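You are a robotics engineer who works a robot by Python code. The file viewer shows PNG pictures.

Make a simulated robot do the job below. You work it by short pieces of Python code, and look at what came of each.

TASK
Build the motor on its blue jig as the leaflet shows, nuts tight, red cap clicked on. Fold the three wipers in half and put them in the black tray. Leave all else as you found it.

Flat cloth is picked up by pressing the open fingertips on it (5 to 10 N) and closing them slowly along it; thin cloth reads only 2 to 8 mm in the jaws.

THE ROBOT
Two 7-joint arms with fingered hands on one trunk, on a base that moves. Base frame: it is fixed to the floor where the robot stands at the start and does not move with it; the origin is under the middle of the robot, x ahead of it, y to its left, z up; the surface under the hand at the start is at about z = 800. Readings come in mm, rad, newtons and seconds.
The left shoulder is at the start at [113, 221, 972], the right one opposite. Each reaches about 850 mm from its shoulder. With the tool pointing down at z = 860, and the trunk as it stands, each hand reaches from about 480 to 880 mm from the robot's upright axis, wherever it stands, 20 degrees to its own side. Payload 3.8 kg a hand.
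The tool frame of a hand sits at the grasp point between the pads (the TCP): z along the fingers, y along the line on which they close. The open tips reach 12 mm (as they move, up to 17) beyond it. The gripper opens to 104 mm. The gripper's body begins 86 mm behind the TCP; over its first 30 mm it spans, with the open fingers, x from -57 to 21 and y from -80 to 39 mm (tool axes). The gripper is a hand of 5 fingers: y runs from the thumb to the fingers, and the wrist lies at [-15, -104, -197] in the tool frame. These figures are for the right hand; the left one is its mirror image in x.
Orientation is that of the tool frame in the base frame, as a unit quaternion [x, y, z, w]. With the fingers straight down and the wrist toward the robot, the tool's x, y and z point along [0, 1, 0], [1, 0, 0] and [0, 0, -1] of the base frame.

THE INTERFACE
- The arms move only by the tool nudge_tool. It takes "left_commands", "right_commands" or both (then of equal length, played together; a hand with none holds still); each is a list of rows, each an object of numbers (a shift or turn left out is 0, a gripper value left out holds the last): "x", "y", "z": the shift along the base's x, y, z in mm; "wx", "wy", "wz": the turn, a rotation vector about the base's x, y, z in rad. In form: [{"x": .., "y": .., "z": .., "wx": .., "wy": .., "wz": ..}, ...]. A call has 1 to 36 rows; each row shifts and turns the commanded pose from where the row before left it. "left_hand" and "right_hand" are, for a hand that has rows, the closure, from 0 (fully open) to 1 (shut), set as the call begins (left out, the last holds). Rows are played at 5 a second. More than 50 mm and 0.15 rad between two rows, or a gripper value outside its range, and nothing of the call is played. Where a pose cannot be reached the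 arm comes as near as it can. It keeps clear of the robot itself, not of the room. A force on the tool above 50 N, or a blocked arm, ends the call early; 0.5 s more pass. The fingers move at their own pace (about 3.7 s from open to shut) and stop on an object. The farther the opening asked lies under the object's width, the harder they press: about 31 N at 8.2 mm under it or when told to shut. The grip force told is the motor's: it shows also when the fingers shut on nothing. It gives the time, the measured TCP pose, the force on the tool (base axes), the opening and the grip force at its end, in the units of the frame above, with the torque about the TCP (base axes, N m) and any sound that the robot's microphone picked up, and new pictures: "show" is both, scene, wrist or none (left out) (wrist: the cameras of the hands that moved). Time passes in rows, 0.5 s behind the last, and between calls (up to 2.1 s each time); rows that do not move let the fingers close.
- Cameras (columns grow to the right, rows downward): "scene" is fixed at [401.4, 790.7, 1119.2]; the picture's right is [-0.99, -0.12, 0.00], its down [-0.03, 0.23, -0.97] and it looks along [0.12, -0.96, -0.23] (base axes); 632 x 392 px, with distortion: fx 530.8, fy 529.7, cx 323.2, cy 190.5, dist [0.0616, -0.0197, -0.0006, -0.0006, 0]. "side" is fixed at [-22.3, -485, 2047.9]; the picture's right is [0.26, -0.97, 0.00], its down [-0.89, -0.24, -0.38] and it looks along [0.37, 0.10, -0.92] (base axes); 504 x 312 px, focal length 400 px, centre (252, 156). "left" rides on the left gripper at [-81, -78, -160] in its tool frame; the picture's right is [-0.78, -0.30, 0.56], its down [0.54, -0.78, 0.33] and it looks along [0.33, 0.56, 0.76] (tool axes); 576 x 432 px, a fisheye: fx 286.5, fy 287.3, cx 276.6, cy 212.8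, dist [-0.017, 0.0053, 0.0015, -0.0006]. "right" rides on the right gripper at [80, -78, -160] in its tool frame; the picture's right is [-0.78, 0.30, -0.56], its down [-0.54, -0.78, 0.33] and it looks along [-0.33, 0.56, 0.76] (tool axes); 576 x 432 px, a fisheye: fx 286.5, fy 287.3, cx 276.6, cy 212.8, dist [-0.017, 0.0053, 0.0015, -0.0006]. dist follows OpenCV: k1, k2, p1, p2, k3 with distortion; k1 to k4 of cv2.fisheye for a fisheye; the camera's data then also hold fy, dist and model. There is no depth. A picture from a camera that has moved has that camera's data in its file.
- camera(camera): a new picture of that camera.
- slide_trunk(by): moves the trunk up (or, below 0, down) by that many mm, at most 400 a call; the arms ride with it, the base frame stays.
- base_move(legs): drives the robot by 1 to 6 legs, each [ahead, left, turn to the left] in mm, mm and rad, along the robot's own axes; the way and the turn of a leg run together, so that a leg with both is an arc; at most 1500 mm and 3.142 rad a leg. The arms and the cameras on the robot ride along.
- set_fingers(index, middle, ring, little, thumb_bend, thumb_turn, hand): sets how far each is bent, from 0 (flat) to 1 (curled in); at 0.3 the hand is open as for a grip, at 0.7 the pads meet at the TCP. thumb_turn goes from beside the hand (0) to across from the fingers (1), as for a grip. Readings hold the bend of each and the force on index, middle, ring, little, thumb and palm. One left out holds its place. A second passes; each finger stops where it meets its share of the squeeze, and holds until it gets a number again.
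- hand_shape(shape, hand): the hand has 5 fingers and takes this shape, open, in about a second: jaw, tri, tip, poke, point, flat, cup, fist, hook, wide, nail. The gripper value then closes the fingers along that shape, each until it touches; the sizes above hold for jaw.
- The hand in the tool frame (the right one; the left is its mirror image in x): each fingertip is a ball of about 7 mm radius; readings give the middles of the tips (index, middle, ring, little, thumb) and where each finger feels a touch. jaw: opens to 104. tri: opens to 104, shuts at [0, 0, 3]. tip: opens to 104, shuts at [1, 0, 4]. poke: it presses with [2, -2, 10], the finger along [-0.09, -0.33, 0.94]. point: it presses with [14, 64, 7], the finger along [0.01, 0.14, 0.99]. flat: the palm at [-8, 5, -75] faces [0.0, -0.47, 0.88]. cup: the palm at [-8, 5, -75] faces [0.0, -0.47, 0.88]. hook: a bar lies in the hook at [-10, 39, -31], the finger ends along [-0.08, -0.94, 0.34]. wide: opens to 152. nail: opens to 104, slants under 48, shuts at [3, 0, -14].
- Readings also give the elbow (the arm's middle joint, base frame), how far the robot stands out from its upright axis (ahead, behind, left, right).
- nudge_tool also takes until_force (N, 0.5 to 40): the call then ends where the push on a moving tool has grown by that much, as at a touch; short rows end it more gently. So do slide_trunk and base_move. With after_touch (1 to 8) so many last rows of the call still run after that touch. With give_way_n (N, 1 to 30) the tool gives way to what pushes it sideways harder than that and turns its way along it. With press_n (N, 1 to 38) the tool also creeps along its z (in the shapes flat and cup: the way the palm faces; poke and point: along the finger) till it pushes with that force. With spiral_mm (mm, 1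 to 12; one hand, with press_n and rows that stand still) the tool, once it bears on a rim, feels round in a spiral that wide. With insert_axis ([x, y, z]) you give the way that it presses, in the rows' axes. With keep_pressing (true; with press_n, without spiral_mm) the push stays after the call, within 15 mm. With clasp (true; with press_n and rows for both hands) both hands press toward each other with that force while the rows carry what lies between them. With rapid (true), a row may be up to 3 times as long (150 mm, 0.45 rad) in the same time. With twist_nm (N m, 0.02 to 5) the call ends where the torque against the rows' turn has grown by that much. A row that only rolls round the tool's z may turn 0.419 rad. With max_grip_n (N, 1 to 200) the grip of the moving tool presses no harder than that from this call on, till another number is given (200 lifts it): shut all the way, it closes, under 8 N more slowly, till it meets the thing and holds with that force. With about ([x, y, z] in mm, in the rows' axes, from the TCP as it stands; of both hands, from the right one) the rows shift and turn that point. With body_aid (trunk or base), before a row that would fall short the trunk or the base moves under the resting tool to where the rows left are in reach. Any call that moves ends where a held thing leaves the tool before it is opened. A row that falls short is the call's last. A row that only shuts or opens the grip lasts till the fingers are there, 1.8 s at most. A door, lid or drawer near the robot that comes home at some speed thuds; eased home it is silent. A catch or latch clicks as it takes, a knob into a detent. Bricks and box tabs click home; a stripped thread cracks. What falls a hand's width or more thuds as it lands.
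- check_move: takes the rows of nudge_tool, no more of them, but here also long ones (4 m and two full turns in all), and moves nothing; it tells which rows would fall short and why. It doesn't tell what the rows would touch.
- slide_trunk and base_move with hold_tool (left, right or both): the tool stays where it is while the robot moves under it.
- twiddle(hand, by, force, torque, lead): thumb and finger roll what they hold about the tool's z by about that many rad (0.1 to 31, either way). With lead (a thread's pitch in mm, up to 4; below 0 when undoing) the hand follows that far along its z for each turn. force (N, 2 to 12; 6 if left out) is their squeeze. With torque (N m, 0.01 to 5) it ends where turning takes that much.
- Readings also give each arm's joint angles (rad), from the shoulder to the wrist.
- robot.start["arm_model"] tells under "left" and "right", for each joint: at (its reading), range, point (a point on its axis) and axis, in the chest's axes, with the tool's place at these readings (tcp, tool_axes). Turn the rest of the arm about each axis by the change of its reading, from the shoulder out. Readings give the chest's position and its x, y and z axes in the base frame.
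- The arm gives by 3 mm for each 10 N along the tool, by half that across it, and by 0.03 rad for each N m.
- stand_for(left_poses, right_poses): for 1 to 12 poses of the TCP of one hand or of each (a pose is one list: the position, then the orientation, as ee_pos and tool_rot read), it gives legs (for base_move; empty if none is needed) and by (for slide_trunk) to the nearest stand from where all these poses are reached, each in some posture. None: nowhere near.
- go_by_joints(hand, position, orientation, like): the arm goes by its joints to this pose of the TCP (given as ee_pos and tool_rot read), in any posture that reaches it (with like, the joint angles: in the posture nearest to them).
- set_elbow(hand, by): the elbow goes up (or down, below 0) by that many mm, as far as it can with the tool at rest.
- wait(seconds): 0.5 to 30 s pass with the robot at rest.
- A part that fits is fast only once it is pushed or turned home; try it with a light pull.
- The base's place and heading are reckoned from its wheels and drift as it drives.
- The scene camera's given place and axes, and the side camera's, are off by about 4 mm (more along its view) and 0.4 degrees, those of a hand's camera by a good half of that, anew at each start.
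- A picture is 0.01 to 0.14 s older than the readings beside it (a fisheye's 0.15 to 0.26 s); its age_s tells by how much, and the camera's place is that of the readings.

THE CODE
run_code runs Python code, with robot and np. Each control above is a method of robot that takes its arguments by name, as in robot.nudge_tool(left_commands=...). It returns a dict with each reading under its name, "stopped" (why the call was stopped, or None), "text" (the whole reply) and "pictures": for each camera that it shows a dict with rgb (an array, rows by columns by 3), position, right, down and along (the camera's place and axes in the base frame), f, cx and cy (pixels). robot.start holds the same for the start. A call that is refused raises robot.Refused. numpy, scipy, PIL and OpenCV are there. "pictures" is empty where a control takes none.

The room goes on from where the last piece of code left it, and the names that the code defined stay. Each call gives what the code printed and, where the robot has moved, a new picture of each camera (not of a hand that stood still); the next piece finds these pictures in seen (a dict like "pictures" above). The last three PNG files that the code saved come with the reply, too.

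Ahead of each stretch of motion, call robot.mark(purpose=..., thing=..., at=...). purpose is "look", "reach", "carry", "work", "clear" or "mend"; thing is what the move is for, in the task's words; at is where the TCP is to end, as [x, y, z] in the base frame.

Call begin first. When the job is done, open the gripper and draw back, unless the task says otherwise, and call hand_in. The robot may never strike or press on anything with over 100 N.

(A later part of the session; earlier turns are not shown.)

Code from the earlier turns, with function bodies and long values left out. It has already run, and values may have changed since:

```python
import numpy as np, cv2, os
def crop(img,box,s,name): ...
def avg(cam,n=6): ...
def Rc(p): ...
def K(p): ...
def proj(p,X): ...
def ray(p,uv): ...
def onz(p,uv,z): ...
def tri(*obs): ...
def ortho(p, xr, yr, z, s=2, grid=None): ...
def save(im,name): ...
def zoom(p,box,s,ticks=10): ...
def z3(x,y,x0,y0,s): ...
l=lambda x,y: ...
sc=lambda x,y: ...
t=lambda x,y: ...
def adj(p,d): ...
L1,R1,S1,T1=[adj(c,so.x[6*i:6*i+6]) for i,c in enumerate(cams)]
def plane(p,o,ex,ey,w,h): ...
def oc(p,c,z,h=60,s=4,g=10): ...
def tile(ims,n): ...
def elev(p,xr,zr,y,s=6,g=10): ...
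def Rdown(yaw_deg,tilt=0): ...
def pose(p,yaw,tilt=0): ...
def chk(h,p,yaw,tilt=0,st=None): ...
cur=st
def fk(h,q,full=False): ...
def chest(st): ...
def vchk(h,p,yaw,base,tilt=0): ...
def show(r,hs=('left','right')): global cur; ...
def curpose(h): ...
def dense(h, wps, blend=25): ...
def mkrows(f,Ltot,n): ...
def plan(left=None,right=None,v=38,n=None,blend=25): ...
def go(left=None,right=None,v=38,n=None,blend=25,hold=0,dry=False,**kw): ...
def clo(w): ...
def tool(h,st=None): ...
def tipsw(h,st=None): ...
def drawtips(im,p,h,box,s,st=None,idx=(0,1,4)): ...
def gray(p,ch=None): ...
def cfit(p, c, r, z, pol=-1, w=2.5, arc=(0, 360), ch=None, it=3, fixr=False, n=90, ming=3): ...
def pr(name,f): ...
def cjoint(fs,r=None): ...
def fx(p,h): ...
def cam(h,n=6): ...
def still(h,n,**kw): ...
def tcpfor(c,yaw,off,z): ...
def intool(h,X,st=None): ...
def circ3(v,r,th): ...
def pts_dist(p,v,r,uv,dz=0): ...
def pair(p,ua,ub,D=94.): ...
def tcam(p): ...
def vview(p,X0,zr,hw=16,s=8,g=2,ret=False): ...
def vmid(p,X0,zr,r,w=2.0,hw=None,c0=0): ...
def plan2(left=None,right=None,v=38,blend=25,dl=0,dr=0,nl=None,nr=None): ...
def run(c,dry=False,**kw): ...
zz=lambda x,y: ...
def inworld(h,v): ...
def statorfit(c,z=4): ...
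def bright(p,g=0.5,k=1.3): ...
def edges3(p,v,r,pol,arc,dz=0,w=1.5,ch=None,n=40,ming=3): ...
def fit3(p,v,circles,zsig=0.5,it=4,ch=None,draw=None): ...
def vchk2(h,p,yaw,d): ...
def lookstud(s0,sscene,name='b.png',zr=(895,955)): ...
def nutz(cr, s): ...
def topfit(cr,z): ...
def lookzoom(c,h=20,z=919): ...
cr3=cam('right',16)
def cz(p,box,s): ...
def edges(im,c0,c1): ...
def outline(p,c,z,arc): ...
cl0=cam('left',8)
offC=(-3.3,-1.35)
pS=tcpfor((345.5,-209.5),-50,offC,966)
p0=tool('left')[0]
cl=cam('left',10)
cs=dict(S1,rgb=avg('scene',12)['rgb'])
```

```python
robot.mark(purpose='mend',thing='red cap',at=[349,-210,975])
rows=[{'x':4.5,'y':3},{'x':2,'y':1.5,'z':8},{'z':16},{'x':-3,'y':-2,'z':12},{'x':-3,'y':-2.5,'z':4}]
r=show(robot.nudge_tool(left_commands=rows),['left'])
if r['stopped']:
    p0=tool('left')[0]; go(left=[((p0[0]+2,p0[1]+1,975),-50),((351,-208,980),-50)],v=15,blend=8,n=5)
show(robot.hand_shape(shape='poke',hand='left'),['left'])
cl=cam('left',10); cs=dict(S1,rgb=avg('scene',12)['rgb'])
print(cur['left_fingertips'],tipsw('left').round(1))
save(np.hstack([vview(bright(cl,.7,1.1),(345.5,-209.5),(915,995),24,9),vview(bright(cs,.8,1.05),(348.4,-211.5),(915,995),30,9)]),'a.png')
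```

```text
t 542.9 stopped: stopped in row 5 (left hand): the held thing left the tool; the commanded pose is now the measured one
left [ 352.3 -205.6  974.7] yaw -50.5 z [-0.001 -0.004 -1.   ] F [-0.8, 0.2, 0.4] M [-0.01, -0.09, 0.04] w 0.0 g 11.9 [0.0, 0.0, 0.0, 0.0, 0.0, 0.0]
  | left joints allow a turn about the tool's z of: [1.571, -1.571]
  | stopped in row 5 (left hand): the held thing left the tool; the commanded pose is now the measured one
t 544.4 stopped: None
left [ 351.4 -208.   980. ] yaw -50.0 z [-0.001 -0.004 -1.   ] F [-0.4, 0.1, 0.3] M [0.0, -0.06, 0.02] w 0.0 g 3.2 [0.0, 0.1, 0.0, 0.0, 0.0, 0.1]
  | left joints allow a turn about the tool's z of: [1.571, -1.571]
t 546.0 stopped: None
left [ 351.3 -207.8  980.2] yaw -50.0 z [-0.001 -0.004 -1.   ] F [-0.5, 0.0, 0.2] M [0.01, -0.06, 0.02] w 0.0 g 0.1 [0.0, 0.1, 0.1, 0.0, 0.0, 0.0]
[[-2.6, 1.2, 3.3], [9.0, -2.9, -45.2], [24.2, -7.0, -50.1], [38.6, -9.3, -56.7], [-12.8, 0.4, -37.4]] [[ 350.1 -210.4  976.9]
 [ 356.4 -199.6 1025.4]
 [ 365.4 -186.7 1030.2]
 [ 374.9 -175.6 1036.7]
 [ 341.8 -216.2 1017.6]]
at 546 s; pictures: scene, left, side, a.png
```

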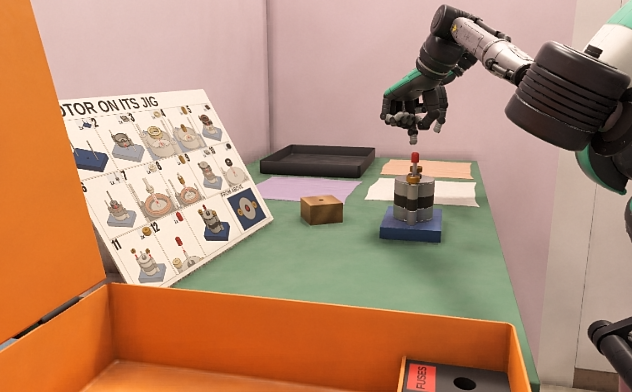

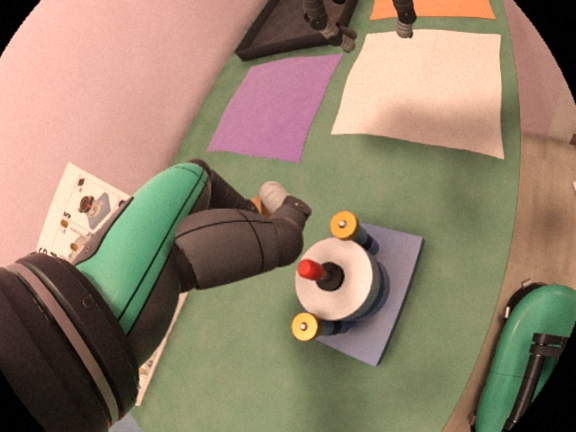

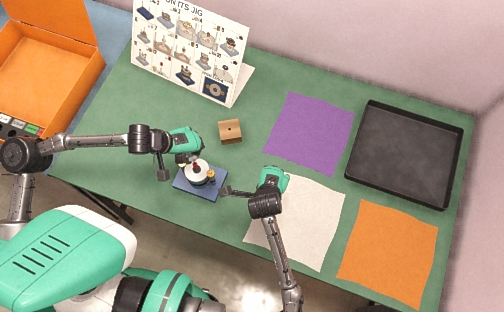

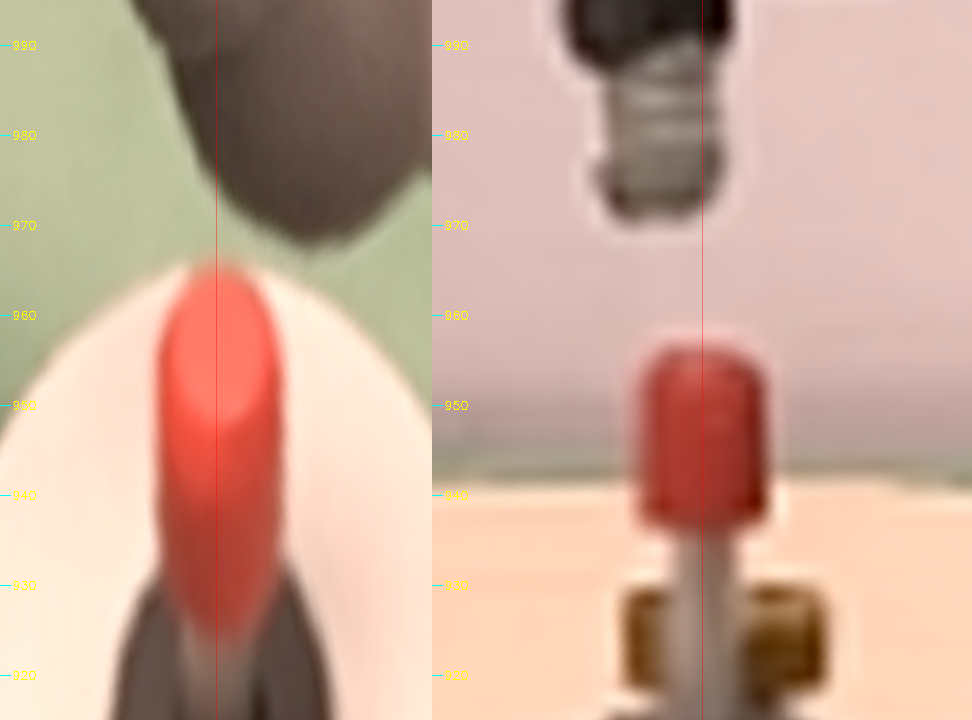

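```python
robot.mark(purpose='work',thing='red cap',at=[346.6,-206.8,960])
cs_before=cs
r=show(robot.nudge_tool(left_commands=[{'x':-3.5,'y':0.8,'z':-4},{'x':-1.1,'y':0.2,'z':-5},{'z':-4}]+[{'z':-2}]*8,until_force=28),['left'])
cs=dict(S1,rgb=avg('scene',12)['rgb'])
print(cur['left_fingertips'])
save(np.hstack([vview(bright(x,.8,1.05),(348.4,-211.5),(915,995),30,9) for x in (cs_before,cs)]),'a.png')
```

```text
t 548.5 stopped: None
left [ 345.9 -208.2  963.4] yaw -49.9 z [ 0.009 -0.014 -1.   ] F [-0.6, -0.8, 23.1] M [-0.12, -0.04, 0.06] w 0.0 g 0.1 [23.0, 0.1, 0.0, 0.0, 0.1, 0.1]
  | left_touch: [[-5.4, 1.1, 8.9], -, -, -, -]
  | left joints allow a turn about the tool's z of: [1.745, -1.745]
  | heard: snap
[[-2.7, -3.6, 2.1], [8.1, -4.2, -46.5], [24.2, -6.5, -56.2], [36.8, -7.9, -62.2], [-5.7, -4.3, -41.4]]
at 549 s; pictures: scene, left, side, a.png
```

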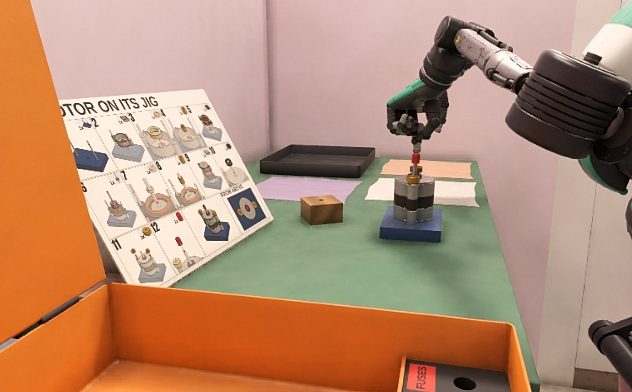

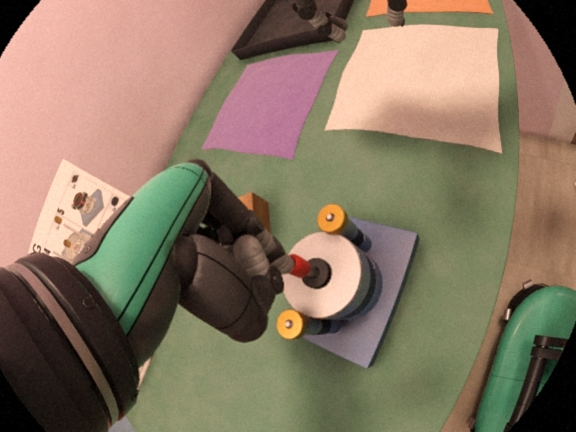

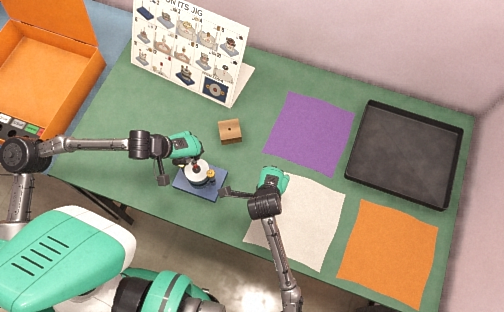

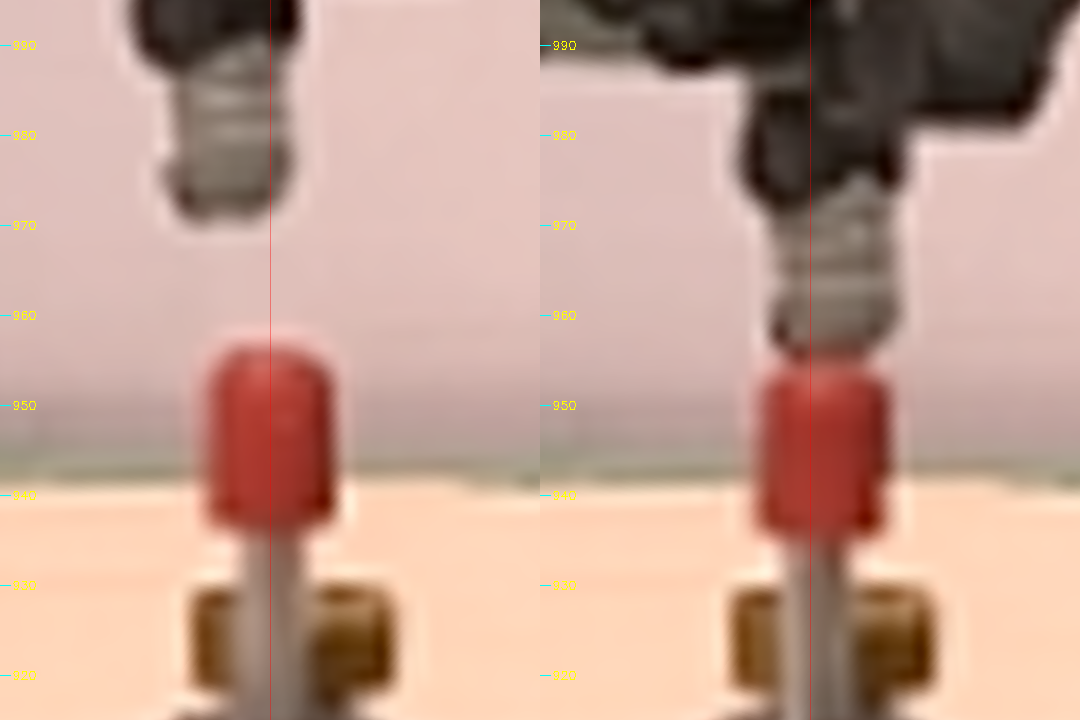

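```python
robot.mark(purpose='work',thing='red cap',at=[346,-210,948])
show(robot.nudge_tool(left_commands=[{'z':10},{'z':12},{'z':7}]),['left'])
show(robot.hand_shape(shape='tip',hand='left'),['left'])
pP=tcpfor((345.8,-210),-50,(-0.3,-1.5),948); p0=tool('left')[0]; d=pP-p0
rows=[{'x':d[0]/12,'y':d[1]/12,'z':-1}]*12+[{'z':(d[2]+12)/4}]*4
show(robot.nudge_tool(left_commands=rows,left_hand=clo(26),max_grip_n=6,until_force=4),['left'])
cl=cam('left',6); cs=dict(S1,rgb=avg('scene',8)['rgb'])
print(cur['left_fingertips'],tipsw('left').round(1))
save(np.hstack([vview(bright(cl,.7,1.1),(345.5,-209.5),(915,995),30,9),vview(bright(cs,.8,1.05),(348.4,-211.5),(915,995),36,9)]),'a.png')
```

```text
t 550.3 stopped: None
left [ 347.  -207.1  979.1] yaw -50.0 z [ 0.002  0.001 -1.   ] F [-0.4, 0.1, 0.1] M [-0.01, -0.05, 0.03] w 0.0 g 0.1 [0.1, 0.0, 0.1, 0.0, 0.0, 0.0]
  | left joints allow a turn about the tool's z of: [1.571, -1.571]
t 551.2 stopped: None
left [ 347.1 -207.   979. ] yaw -50.0 z [ 0.002  0.001 -1.   ] F [-0.5, 0.0, 0.2] M [0.0, -0.07, 0.05] w 94.0 g 0.0 [0.0, 0.1, 0.0, 0.0, 0.1, 0.1]
t 555.4 stopped: None
left [ 346.5 -211.3  947.7] yaw -50.0 z [ 0.  0. -1.] F [-0.3, 0.4, 0.3] M [-0.04, -0.04, 0.0] w 27.8 g 0.0 [0.0, 0.0, 0.1, 0.0, 0.0, 0.1]
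  | left joints allow a turn about the tool's z of: [1.745, -1.571]
[[0.1, 19.8, 3.3], [8.1, -4.2, -46.5], [24.2, -6.5, -56.2], [36.8, -7.9, -62.2], [-0.4, -21.0, 3.0]] [[ 359.3 -226.4  944.4]
 [ 350.  -202.9  994.2]
 [ 360.9 -190.8 1003.9]
 [ 369.6 -181.6 1009.9]
 [ 332.7 -195.5  944.7]]
at 555 s; pictures: scene, left, side, a.png
```

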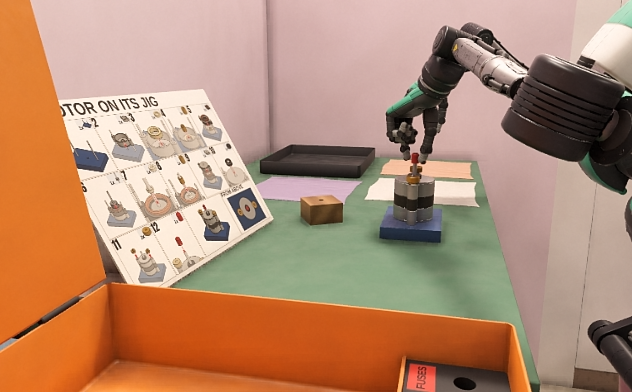

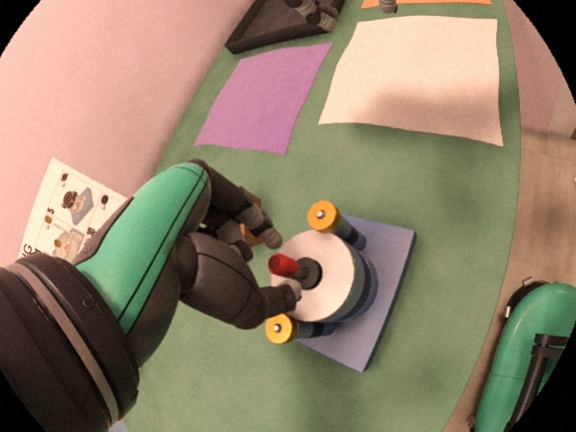

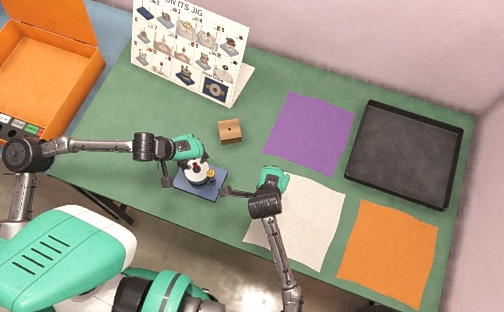

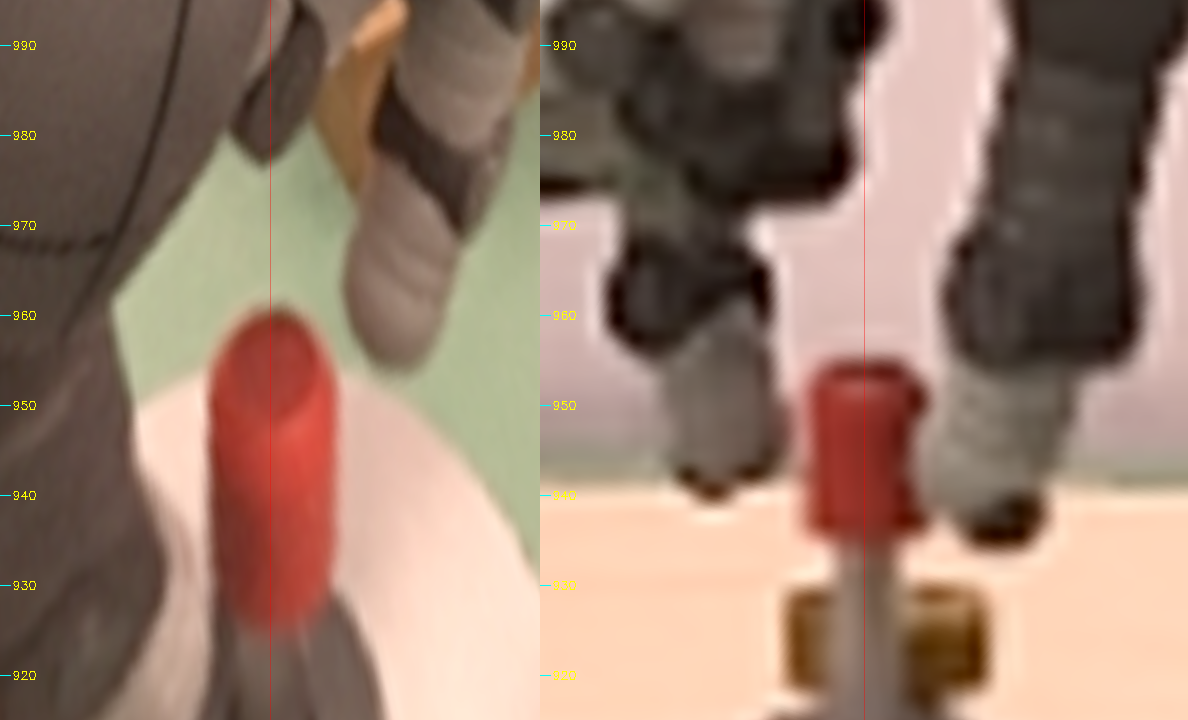

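```python
show(robot.nudge_tool(left_commands=[{'x':-1.2,'y':0.3}]+[{'x':0}]*5,left_hand=clo(2),max_grip_n=7),['left'])
r=show(robot.nudge_tool(left_commands=[{'z':1.0}]*7,until_force=3.5),['left'])
cs=dict(S1,rgb=avg('scene',8)['rgb'])
save(np.hstack([vview(bright(cs,.8,1.05),(348.4,-211.5),(900,980),36,9)]),'a.png')
```

```text
t 557.0 stopped: None
left [ 345.7 -210.5  948.1] yaw -49.9 z [ 0.002  0.001 -1.   ] F [-0.6, 0.2, 0.1] M [-0.02, -0.08, 0.05] w 12.6 g 6.8 [5.2, 0.1, 0.0, 0.0, 5.3, 0.0]
  | left_mean force: [-0.52, 0.28, 0.22]
  | left_touch: [[-1.9, 7.4, 3.8], -, -, -, [0.0, -8.1, 2.2]]
  | right_mean force: [-0.76, 0.21, -0.04]
  | left joints allow a turn about the tool's z of: [1.745, -1.571]
t 558.6 stopped: stopped in row 5 (left hand): the force on the tool changed by as much as was asked; the commanded pose now lies on the row's line, as far along as the tool got
left [ 345.6 -210.7  948.8] yaw -50.0 z [ 0.  0. -1.] F [-0.5, 0.0, -2.9] M [-0.01, -0.08, 0.03] w 13.0 g 7.3 [5.0, 0.1, 0.0, 0.1, 4.9, 0.1]
  | left_touch: [[-1.6, 6.6, 2.7], -, -, -, [-0.3, -7.8, 1.9]]
  | left joints allow a turn about the tool's z of: [1.745, -1.571]
  | stopped in row 5 (left hand): the force on the tool changed by as much as was asked; the commanded pose now lies on the row's line, as far along as the tool got
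at 559 s; pictures: scene, left, side, a.png
```

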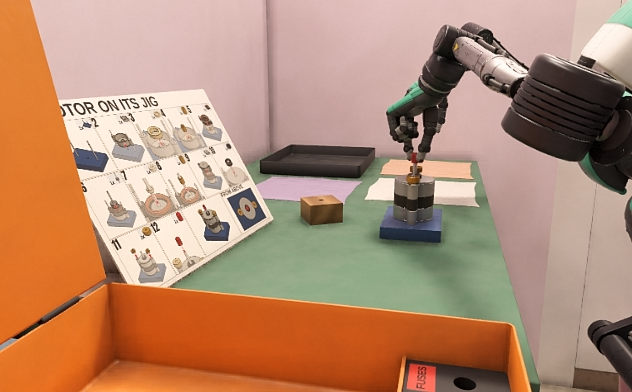

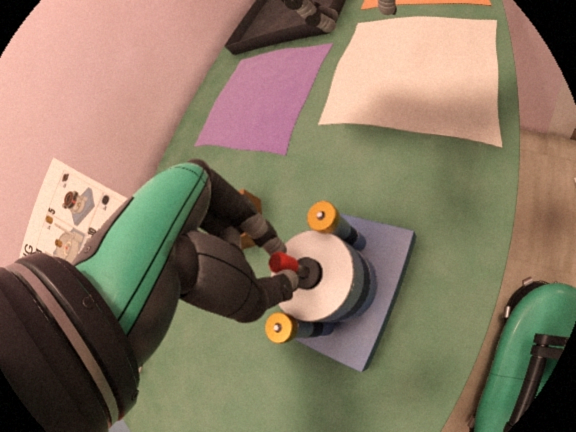

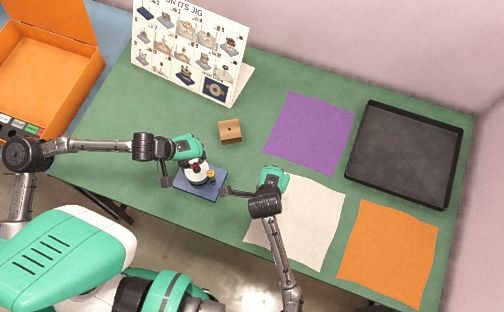

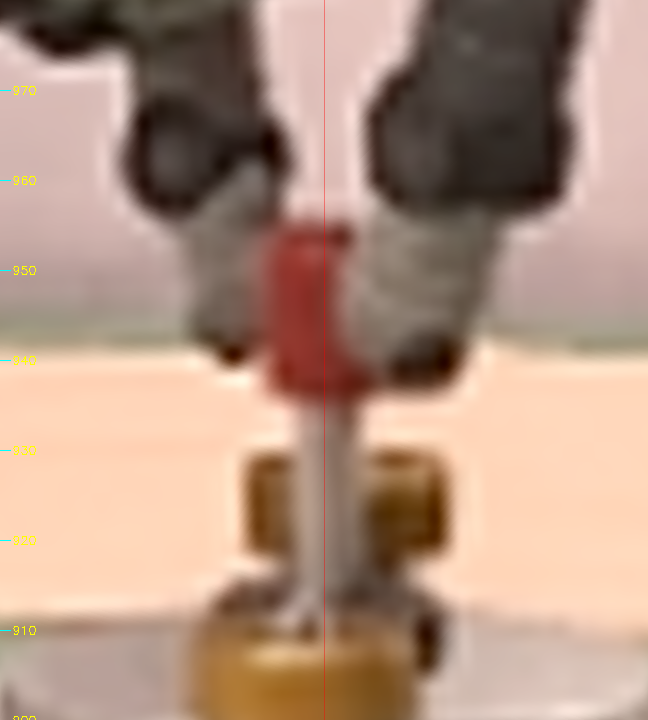

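```python
ct=dict(T1,rgb=avg('side',16)['rgb']); cs=dict(S1,rgb=avg('scene',12)['rgb']); cl=cam('left',8); cr=cam('right',8)
save(ortho(ct,(50,950),(-1150,-250),802,1.6,50),'a.png')
save(np.hstack([cr['rgb'],cl['rgb'],cr3['rgb']]),'b.png')
am=robot.start['arm_model']
for j in (am['right']['joints'] if isinstance(am['right'],dict) and 'joints' in am['right'] else [am['right']]): print(j)
print(cur['text'])
```

```text
{'at': [1.1781, 2.09911, -0.13701, 1.80903, 2.08514, -1.48737, 0.14469], 'range': [[-1.15192, 2.96706], [-0.40143, 2.56563], [-2.56563, 2.56563], [0.03491, 2.51327], [-2.86234, 2.86234], [-2.00713, 2.00713], [-3.00197, 3.00197]], 'point': [[39.6, -152.0, 0.2], [39.6, -221.0, 0.2], [-1.2, -296.7, 17.1], [-82.0, -475.3, 82.2], [-30.7, -486.2, 177.8], [99.6, -455.6, 356.3], [146.6, -455.7, 327.7]], 'axis': [[0.0, -1.0, 0.0001], [-0.3825, -0.0001, -0.924], [-0.4658, -0.8636, 0.1929], [-0.7383, 0.4994, 0.4533], [0.584, 0.137, 0.8001], [0.0695, -0.9905, 0.1189], [0.8546, -0.0024, -0.5193]], 'slides': [False, False, False, False, False, False, False], 'tcp': [269.7, -440.9, 211.8], 'tool_axes': [[0.0054, 1.0, 0.0043], [0.929, -0.0066, 0.37], [0.37, 0.002, -0.929]]}
clock: 558.6
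left_ee_pos: [345.6, -210.7, 948.8]
left_tool_rot: [0.94, 0.342, 0.0, 0.0]
left_force: [-0.5, 0.0, -2.9]
left_moment: [-0.01, -0.08, 0.03]
left_width: 13.0
left_finger_force: 7.3
left_shape: tip
left_bend: [0.66, 1.0, 1.0, 1.0, 0.64, 1.0]
left_finger forces: [5.0, 0.1, 0.0, 0.1, 4.9, 0.1]
left_fingertips: [[-1.3, 11.1, 4.8], [8.1, -1.6, -58.9], [25.1, -4.0, -65.6], [36.3, -4.2, -71.1], [0.3, -14.2, 1.7]]
left_touch: [[-1.6, 6.6, 2.7], -, -, -, [-0.3, -7.8, 1.9]]
left_joint angles: [2.29, 0.243, -1.431, 1.611, 1.573, -1.22, 0.585]
left_elbow: [216.0, 191.0, 1072.0]
right_ee_pos: [320.0, -439.8, 974.3]
right_tool_rot: [0.706, 0.708, -0.001, -0.003]
right_force: [-0.8, 0.3, 0.0]
right_moment: [-0.04, -0.12, -0.04]
right_width: 43.0
right_finger_force: 0.0
right_shape: tri
right_bend: [0.53, 0.54, 0.95, 0.96, 0.53, 1.0]
right_finger forces: [0.0, 0.0, 0.0, 0.1, 0.0, 0.1]
right_fingertips: [[8.9, 28.2, 4.4], [-8.5, 27.6, 4.5], [-25.0, -7.0, -55.0], [-36.1, -7.9, -61.5], [0.3, -28.8, 3.2]]
right_joint angles: [-0.005, 1.595, 1.012, 2.04, 1.583, -1.553, 0.489]
right_elbow: [-30.1, -584.1, 995.1]
left joints allow a turn about the tool's z of: [1.745, -1.571]
trunk travel left (down, up): [-76.0, 380.0]
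robot x, y, heading: [-166.5, -70.0, -0.005]
stands out: [580.0, 350.0, 360.0, 580.0]
chest position: [-92.6, -71.2, 985.1]
chest axes: [[0.93, -0.0009, -0.3674], [0.001, 1.0, 0.0002], [0.3674, -0.0005, 0.93]]
stopped in row 5 (left hand): the force on the tool changed by as much as was asked; the commanded pose now lies on the row's line, as far along as the tool got
at 559 s; pictures: a.png, b.png
```

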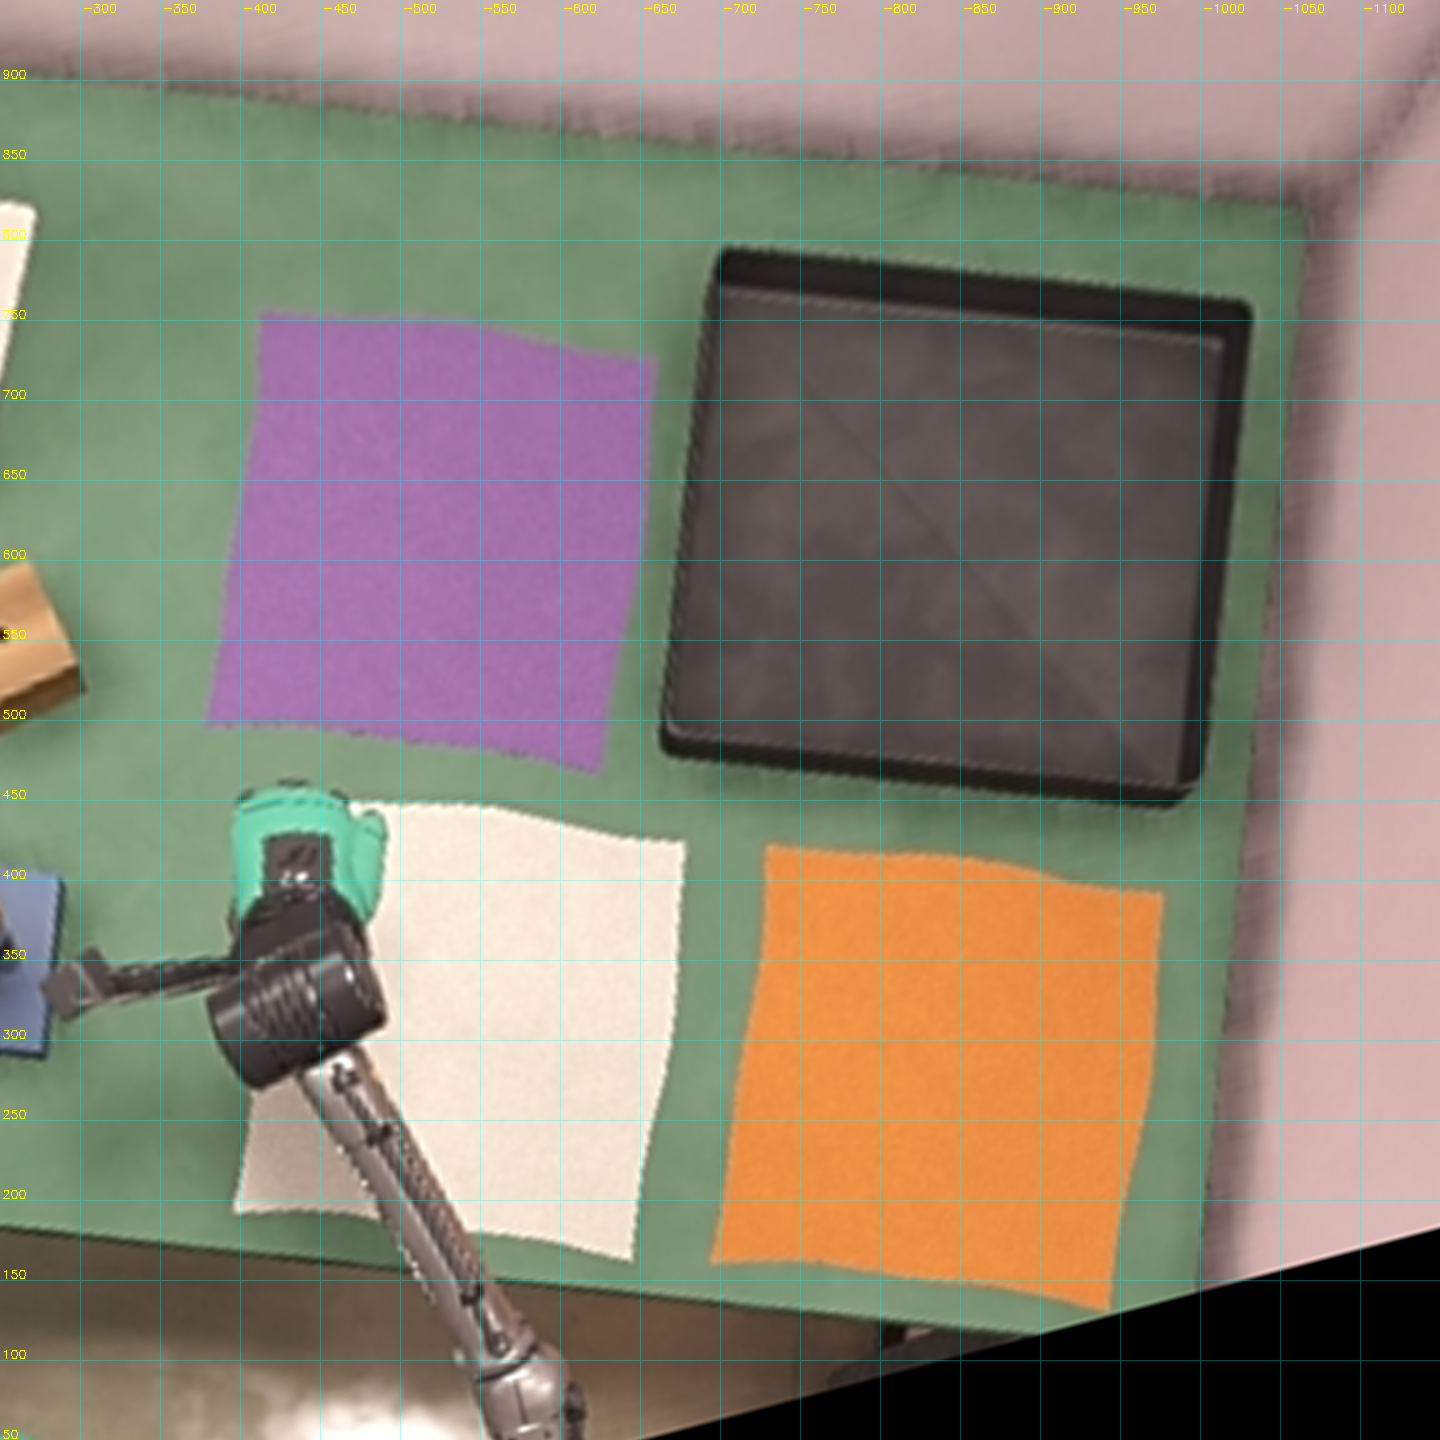

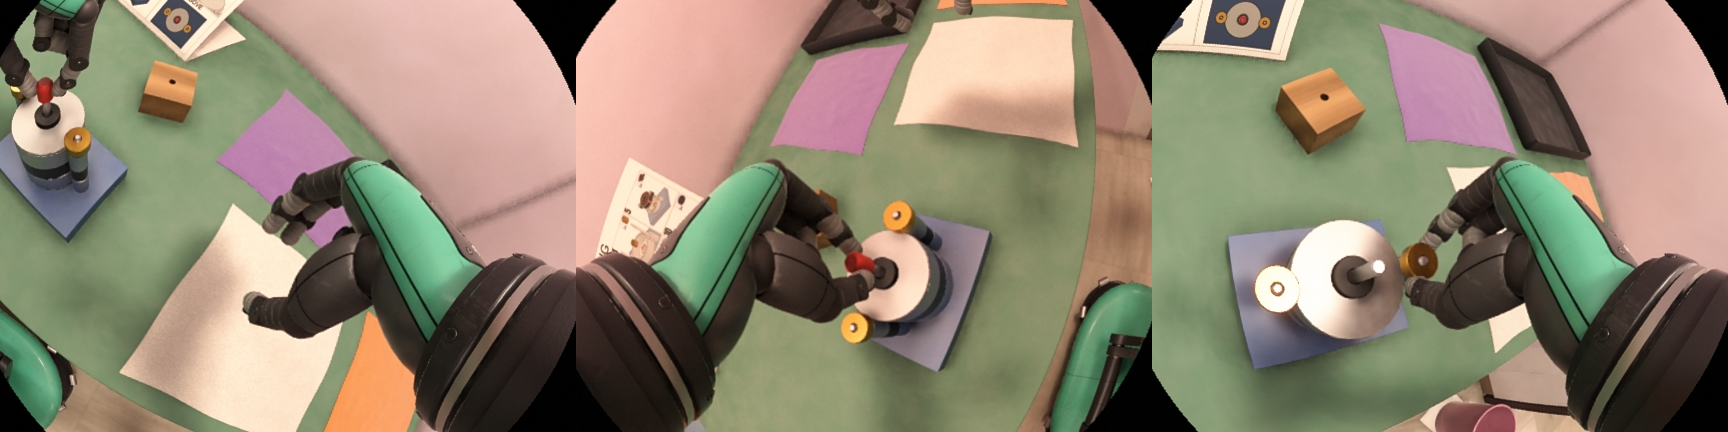

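```python
save(np.vstack([np.hstack([zoom(bright(cs,.8,1.05),(230,0,430,200),4.5),zoom(bright(cs,.8,1.05),(432,192,632,392),4.5)])]),'a.png')
save(np.hstack([ortho(x,(-700,900),(-1700,0),0,0.36,200) for x in (ct,cr3,cl)]),'b.png')
save(zoom(bright(ct,.8,1.05),(304,62,504,312),5),'c.png')
```

```text
at 559 s; pictures: a.png, b.png, c.png
```

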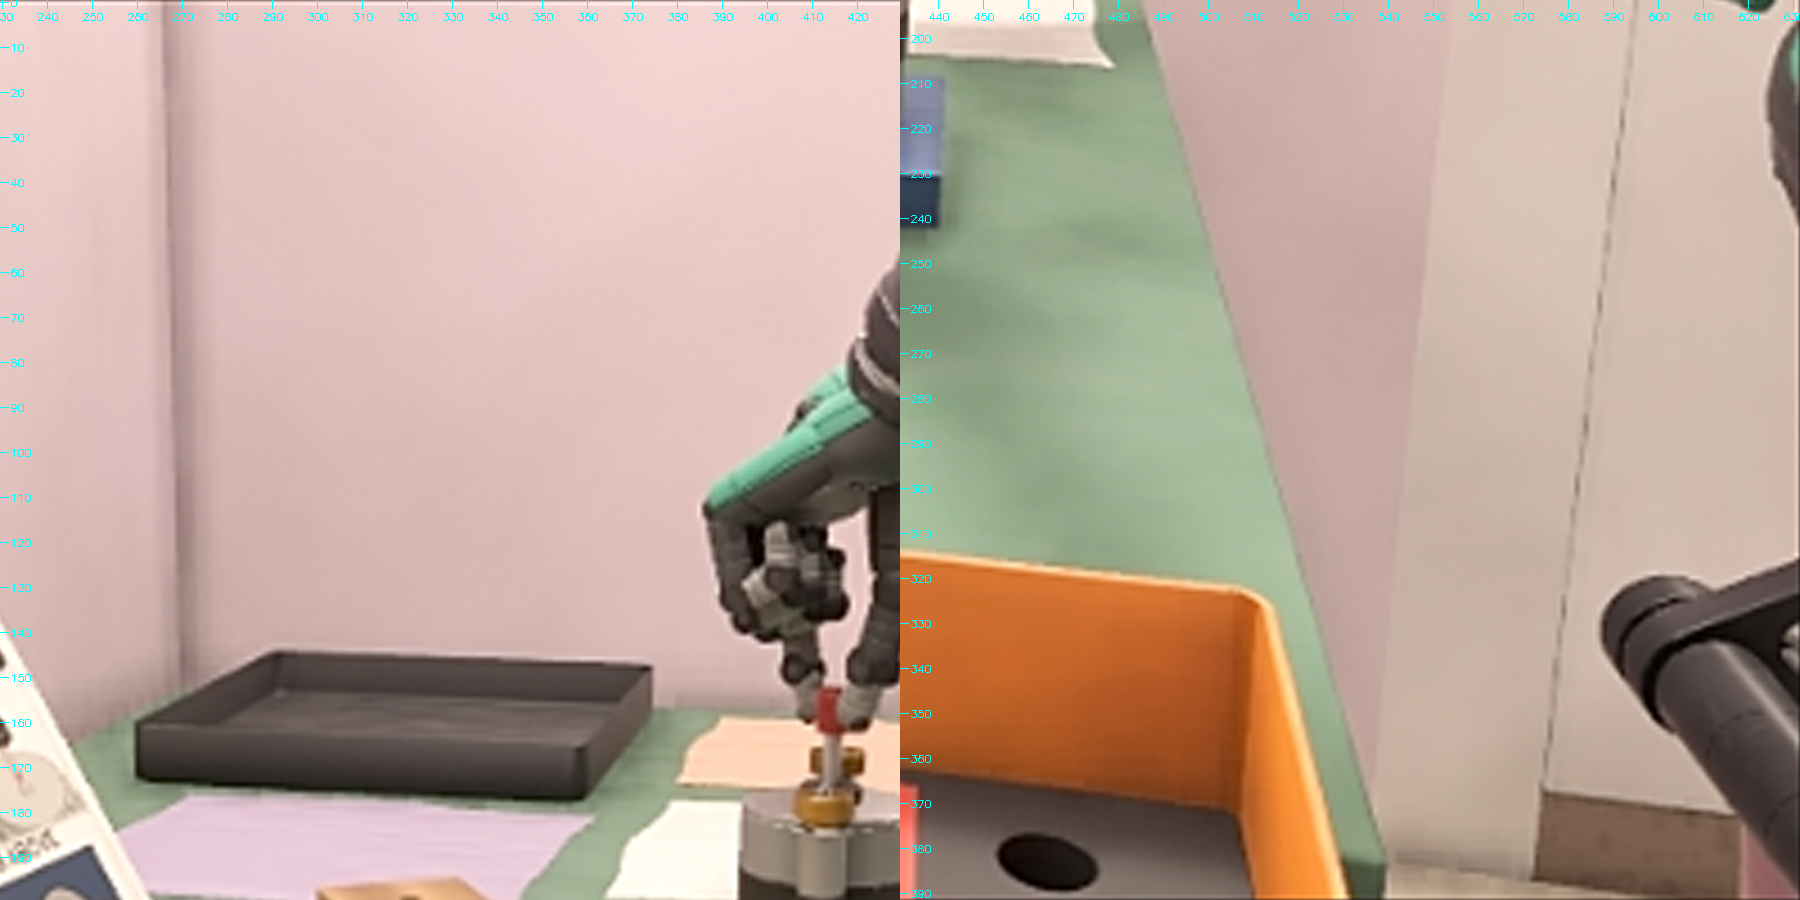

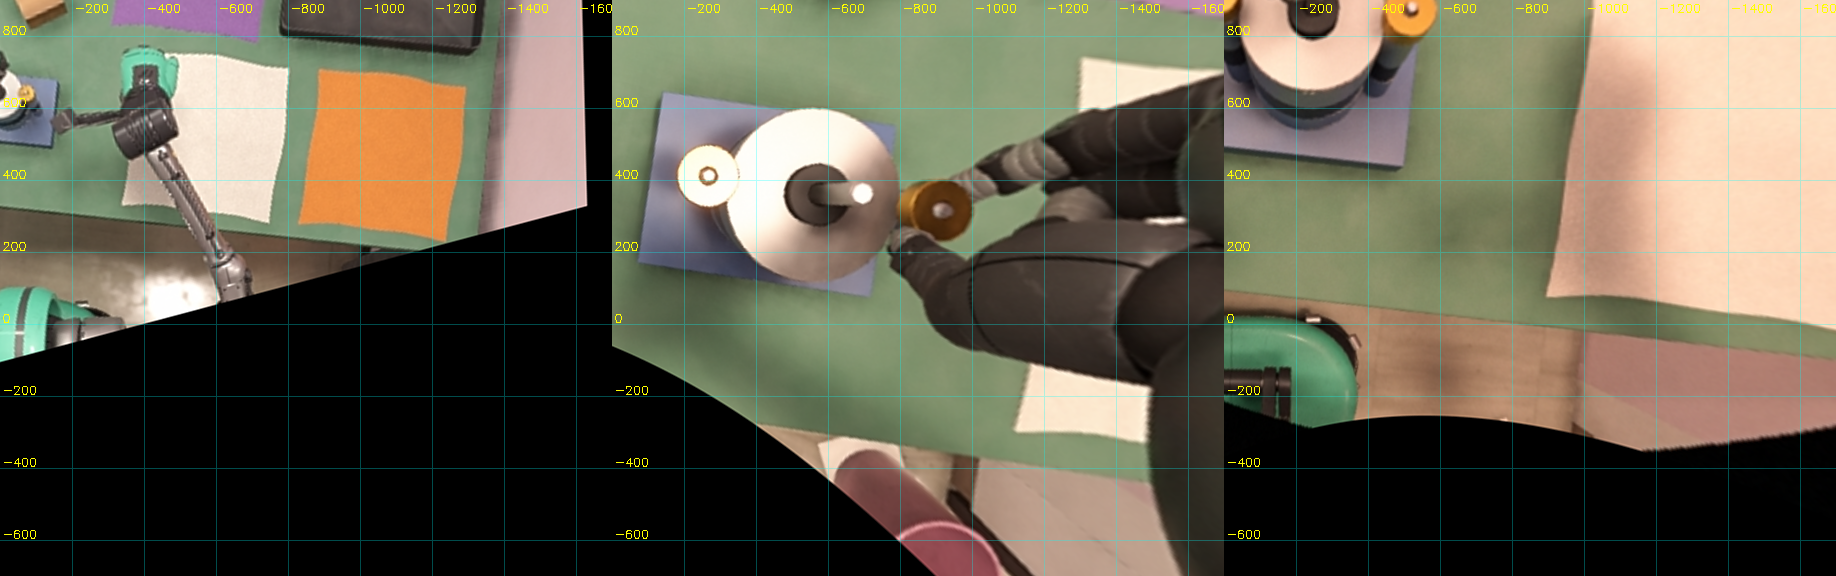

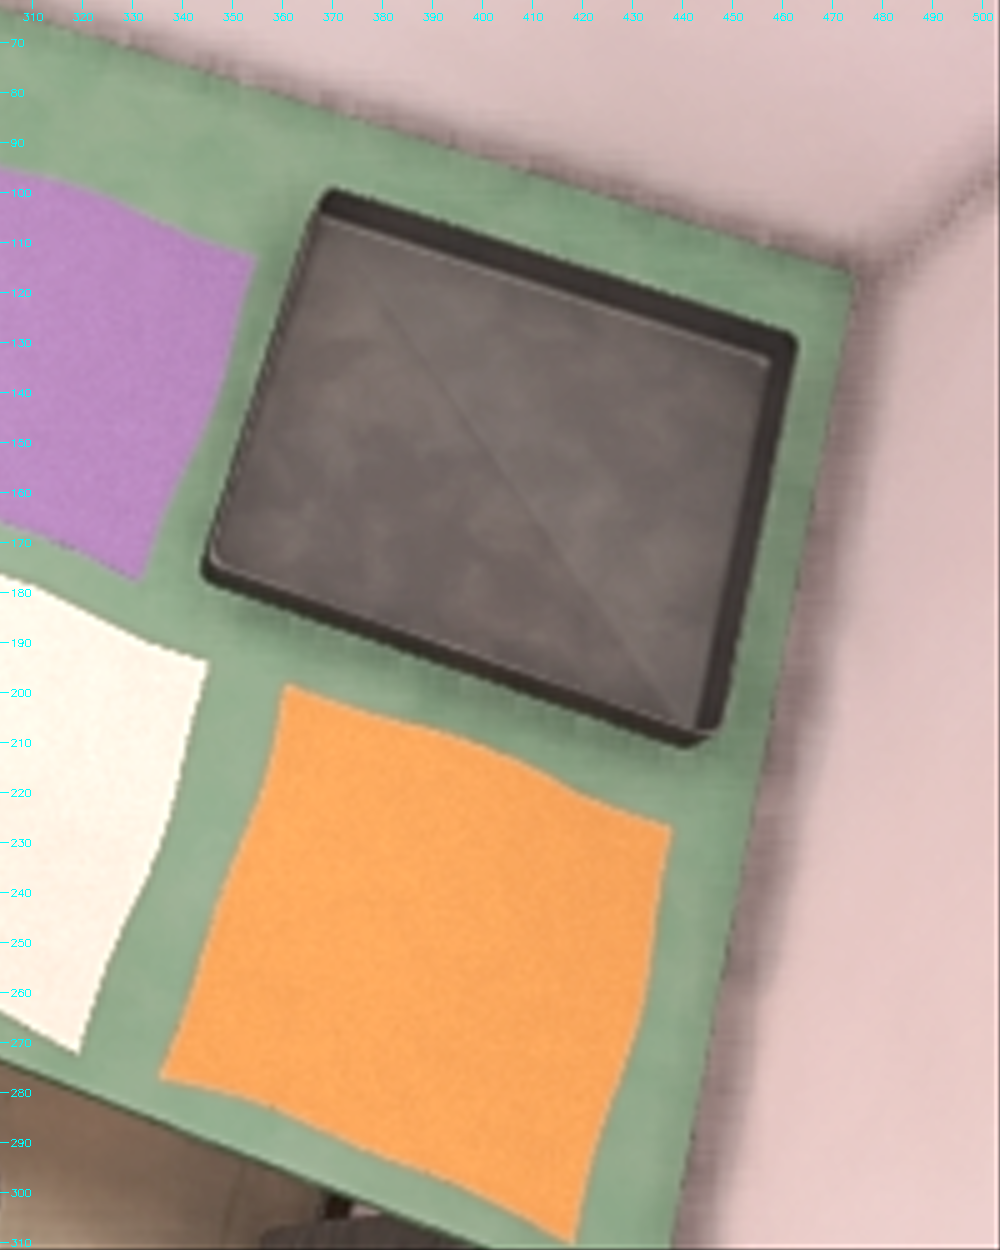

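```python
save(np.vstack([zoom(bright(cr3,.7,1.1),(220,340,440,432),8)[:736],]),'a.png')
save(np.hstack([zoom(bright(cl0,.7,1.1),(400,0,576,432),3.2),zoom(bright(cl,.7,1.1),(400,0,576,432),3.2),zoom(bright(cr,.7,1.1),(0,250,176,432),3.2) if False else np.zeros((int(432*3.2),10,3),np.uint8)][:2]),'b.png')
print(cr3['position'],cl0['position'],cl['position'])
print(robot.start['text'])
```

```text
[ 349.36227 -152.01871 1074.02726] [ 179.19782   73.72791 1029.87533] [ 231.99434 -201.37662 1106.87683]
clock: 0.0
left_ee_pos: [457.0, 40.0, 1010.7]
left_tool_rot: [0.709, 0.705, -0.001, -0.002]
left_force: [0.0, 0.0, 0.0]
left_moment: [0.0, 0.0, 0.0]
left_width: 103.7
left_finger_force: 0.1
left_shape: jaw
left_bend: [0.3, 0.3, 0.3, 0.3, 0.3, 0.97]
left_finger forces: [0.0, 0.0, 0.0, 0.0, 0.0, 0.1]
left_fingertips: [[-5.8, 57.8, 2.2], [10.8, 58.5, 4.1], [28.2, 59.9, -0.2], [42.3, 56.5, -18.9], [-0.5, -58.6, 2.1]]
left_joint angles: [2.595, 0.639, -1.442, 2.042, 1.639, -1.686, 1.401]
left_elbow: [310.9, 372.0, 1127.9]
right_ee_pos: [405.1, -441.2, 1084.2]
right_tool_rot: [0.71, 0.705, 0.002, 0.001]
right_force: [0.0, 0.0, 0.0]
right_moment: [0.0, 0.0, 0.0]
right_width: 103.7
right_finger_force: 0.0
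right_shape: jaw
right_bend: [0.3, 0.3, 0.3, 0.3, 0.3, 0.97]
right_finger forces: [0.0, 0.1, 0.0, 0.0, 0.0, 0.1]
right_fingertips: [[5.6, 58.1, 2.7], [-11.2, 58.2, 4.2], [-28.1, 59.1, -0.5], [-43.2, 56.5, -19.5], [-0.2, -59.5, 2.2]]
right_joint angles: [1.178, 2.1, -0.136, 1.81, 2.086, -1.487, 0.145]
right_elbow: [30.0, -475.1, 1092.0]
trunk travel left (down, up): [-77.0, 380.0]
robot x, y, heading: [-1.8, -2.6, -0.002]
stands out: [540.0, 320.0, 430.0, 540.0]
chest position: [76.1, -0.1, 986.1]
chest axes: [[0.9308, 0.0001, -0.3656], [-0.0001, 1.0, 0.0001], [0.3656, -0.0001, 0.9308]]
at 559 s; pictures: a.png, b.png
```

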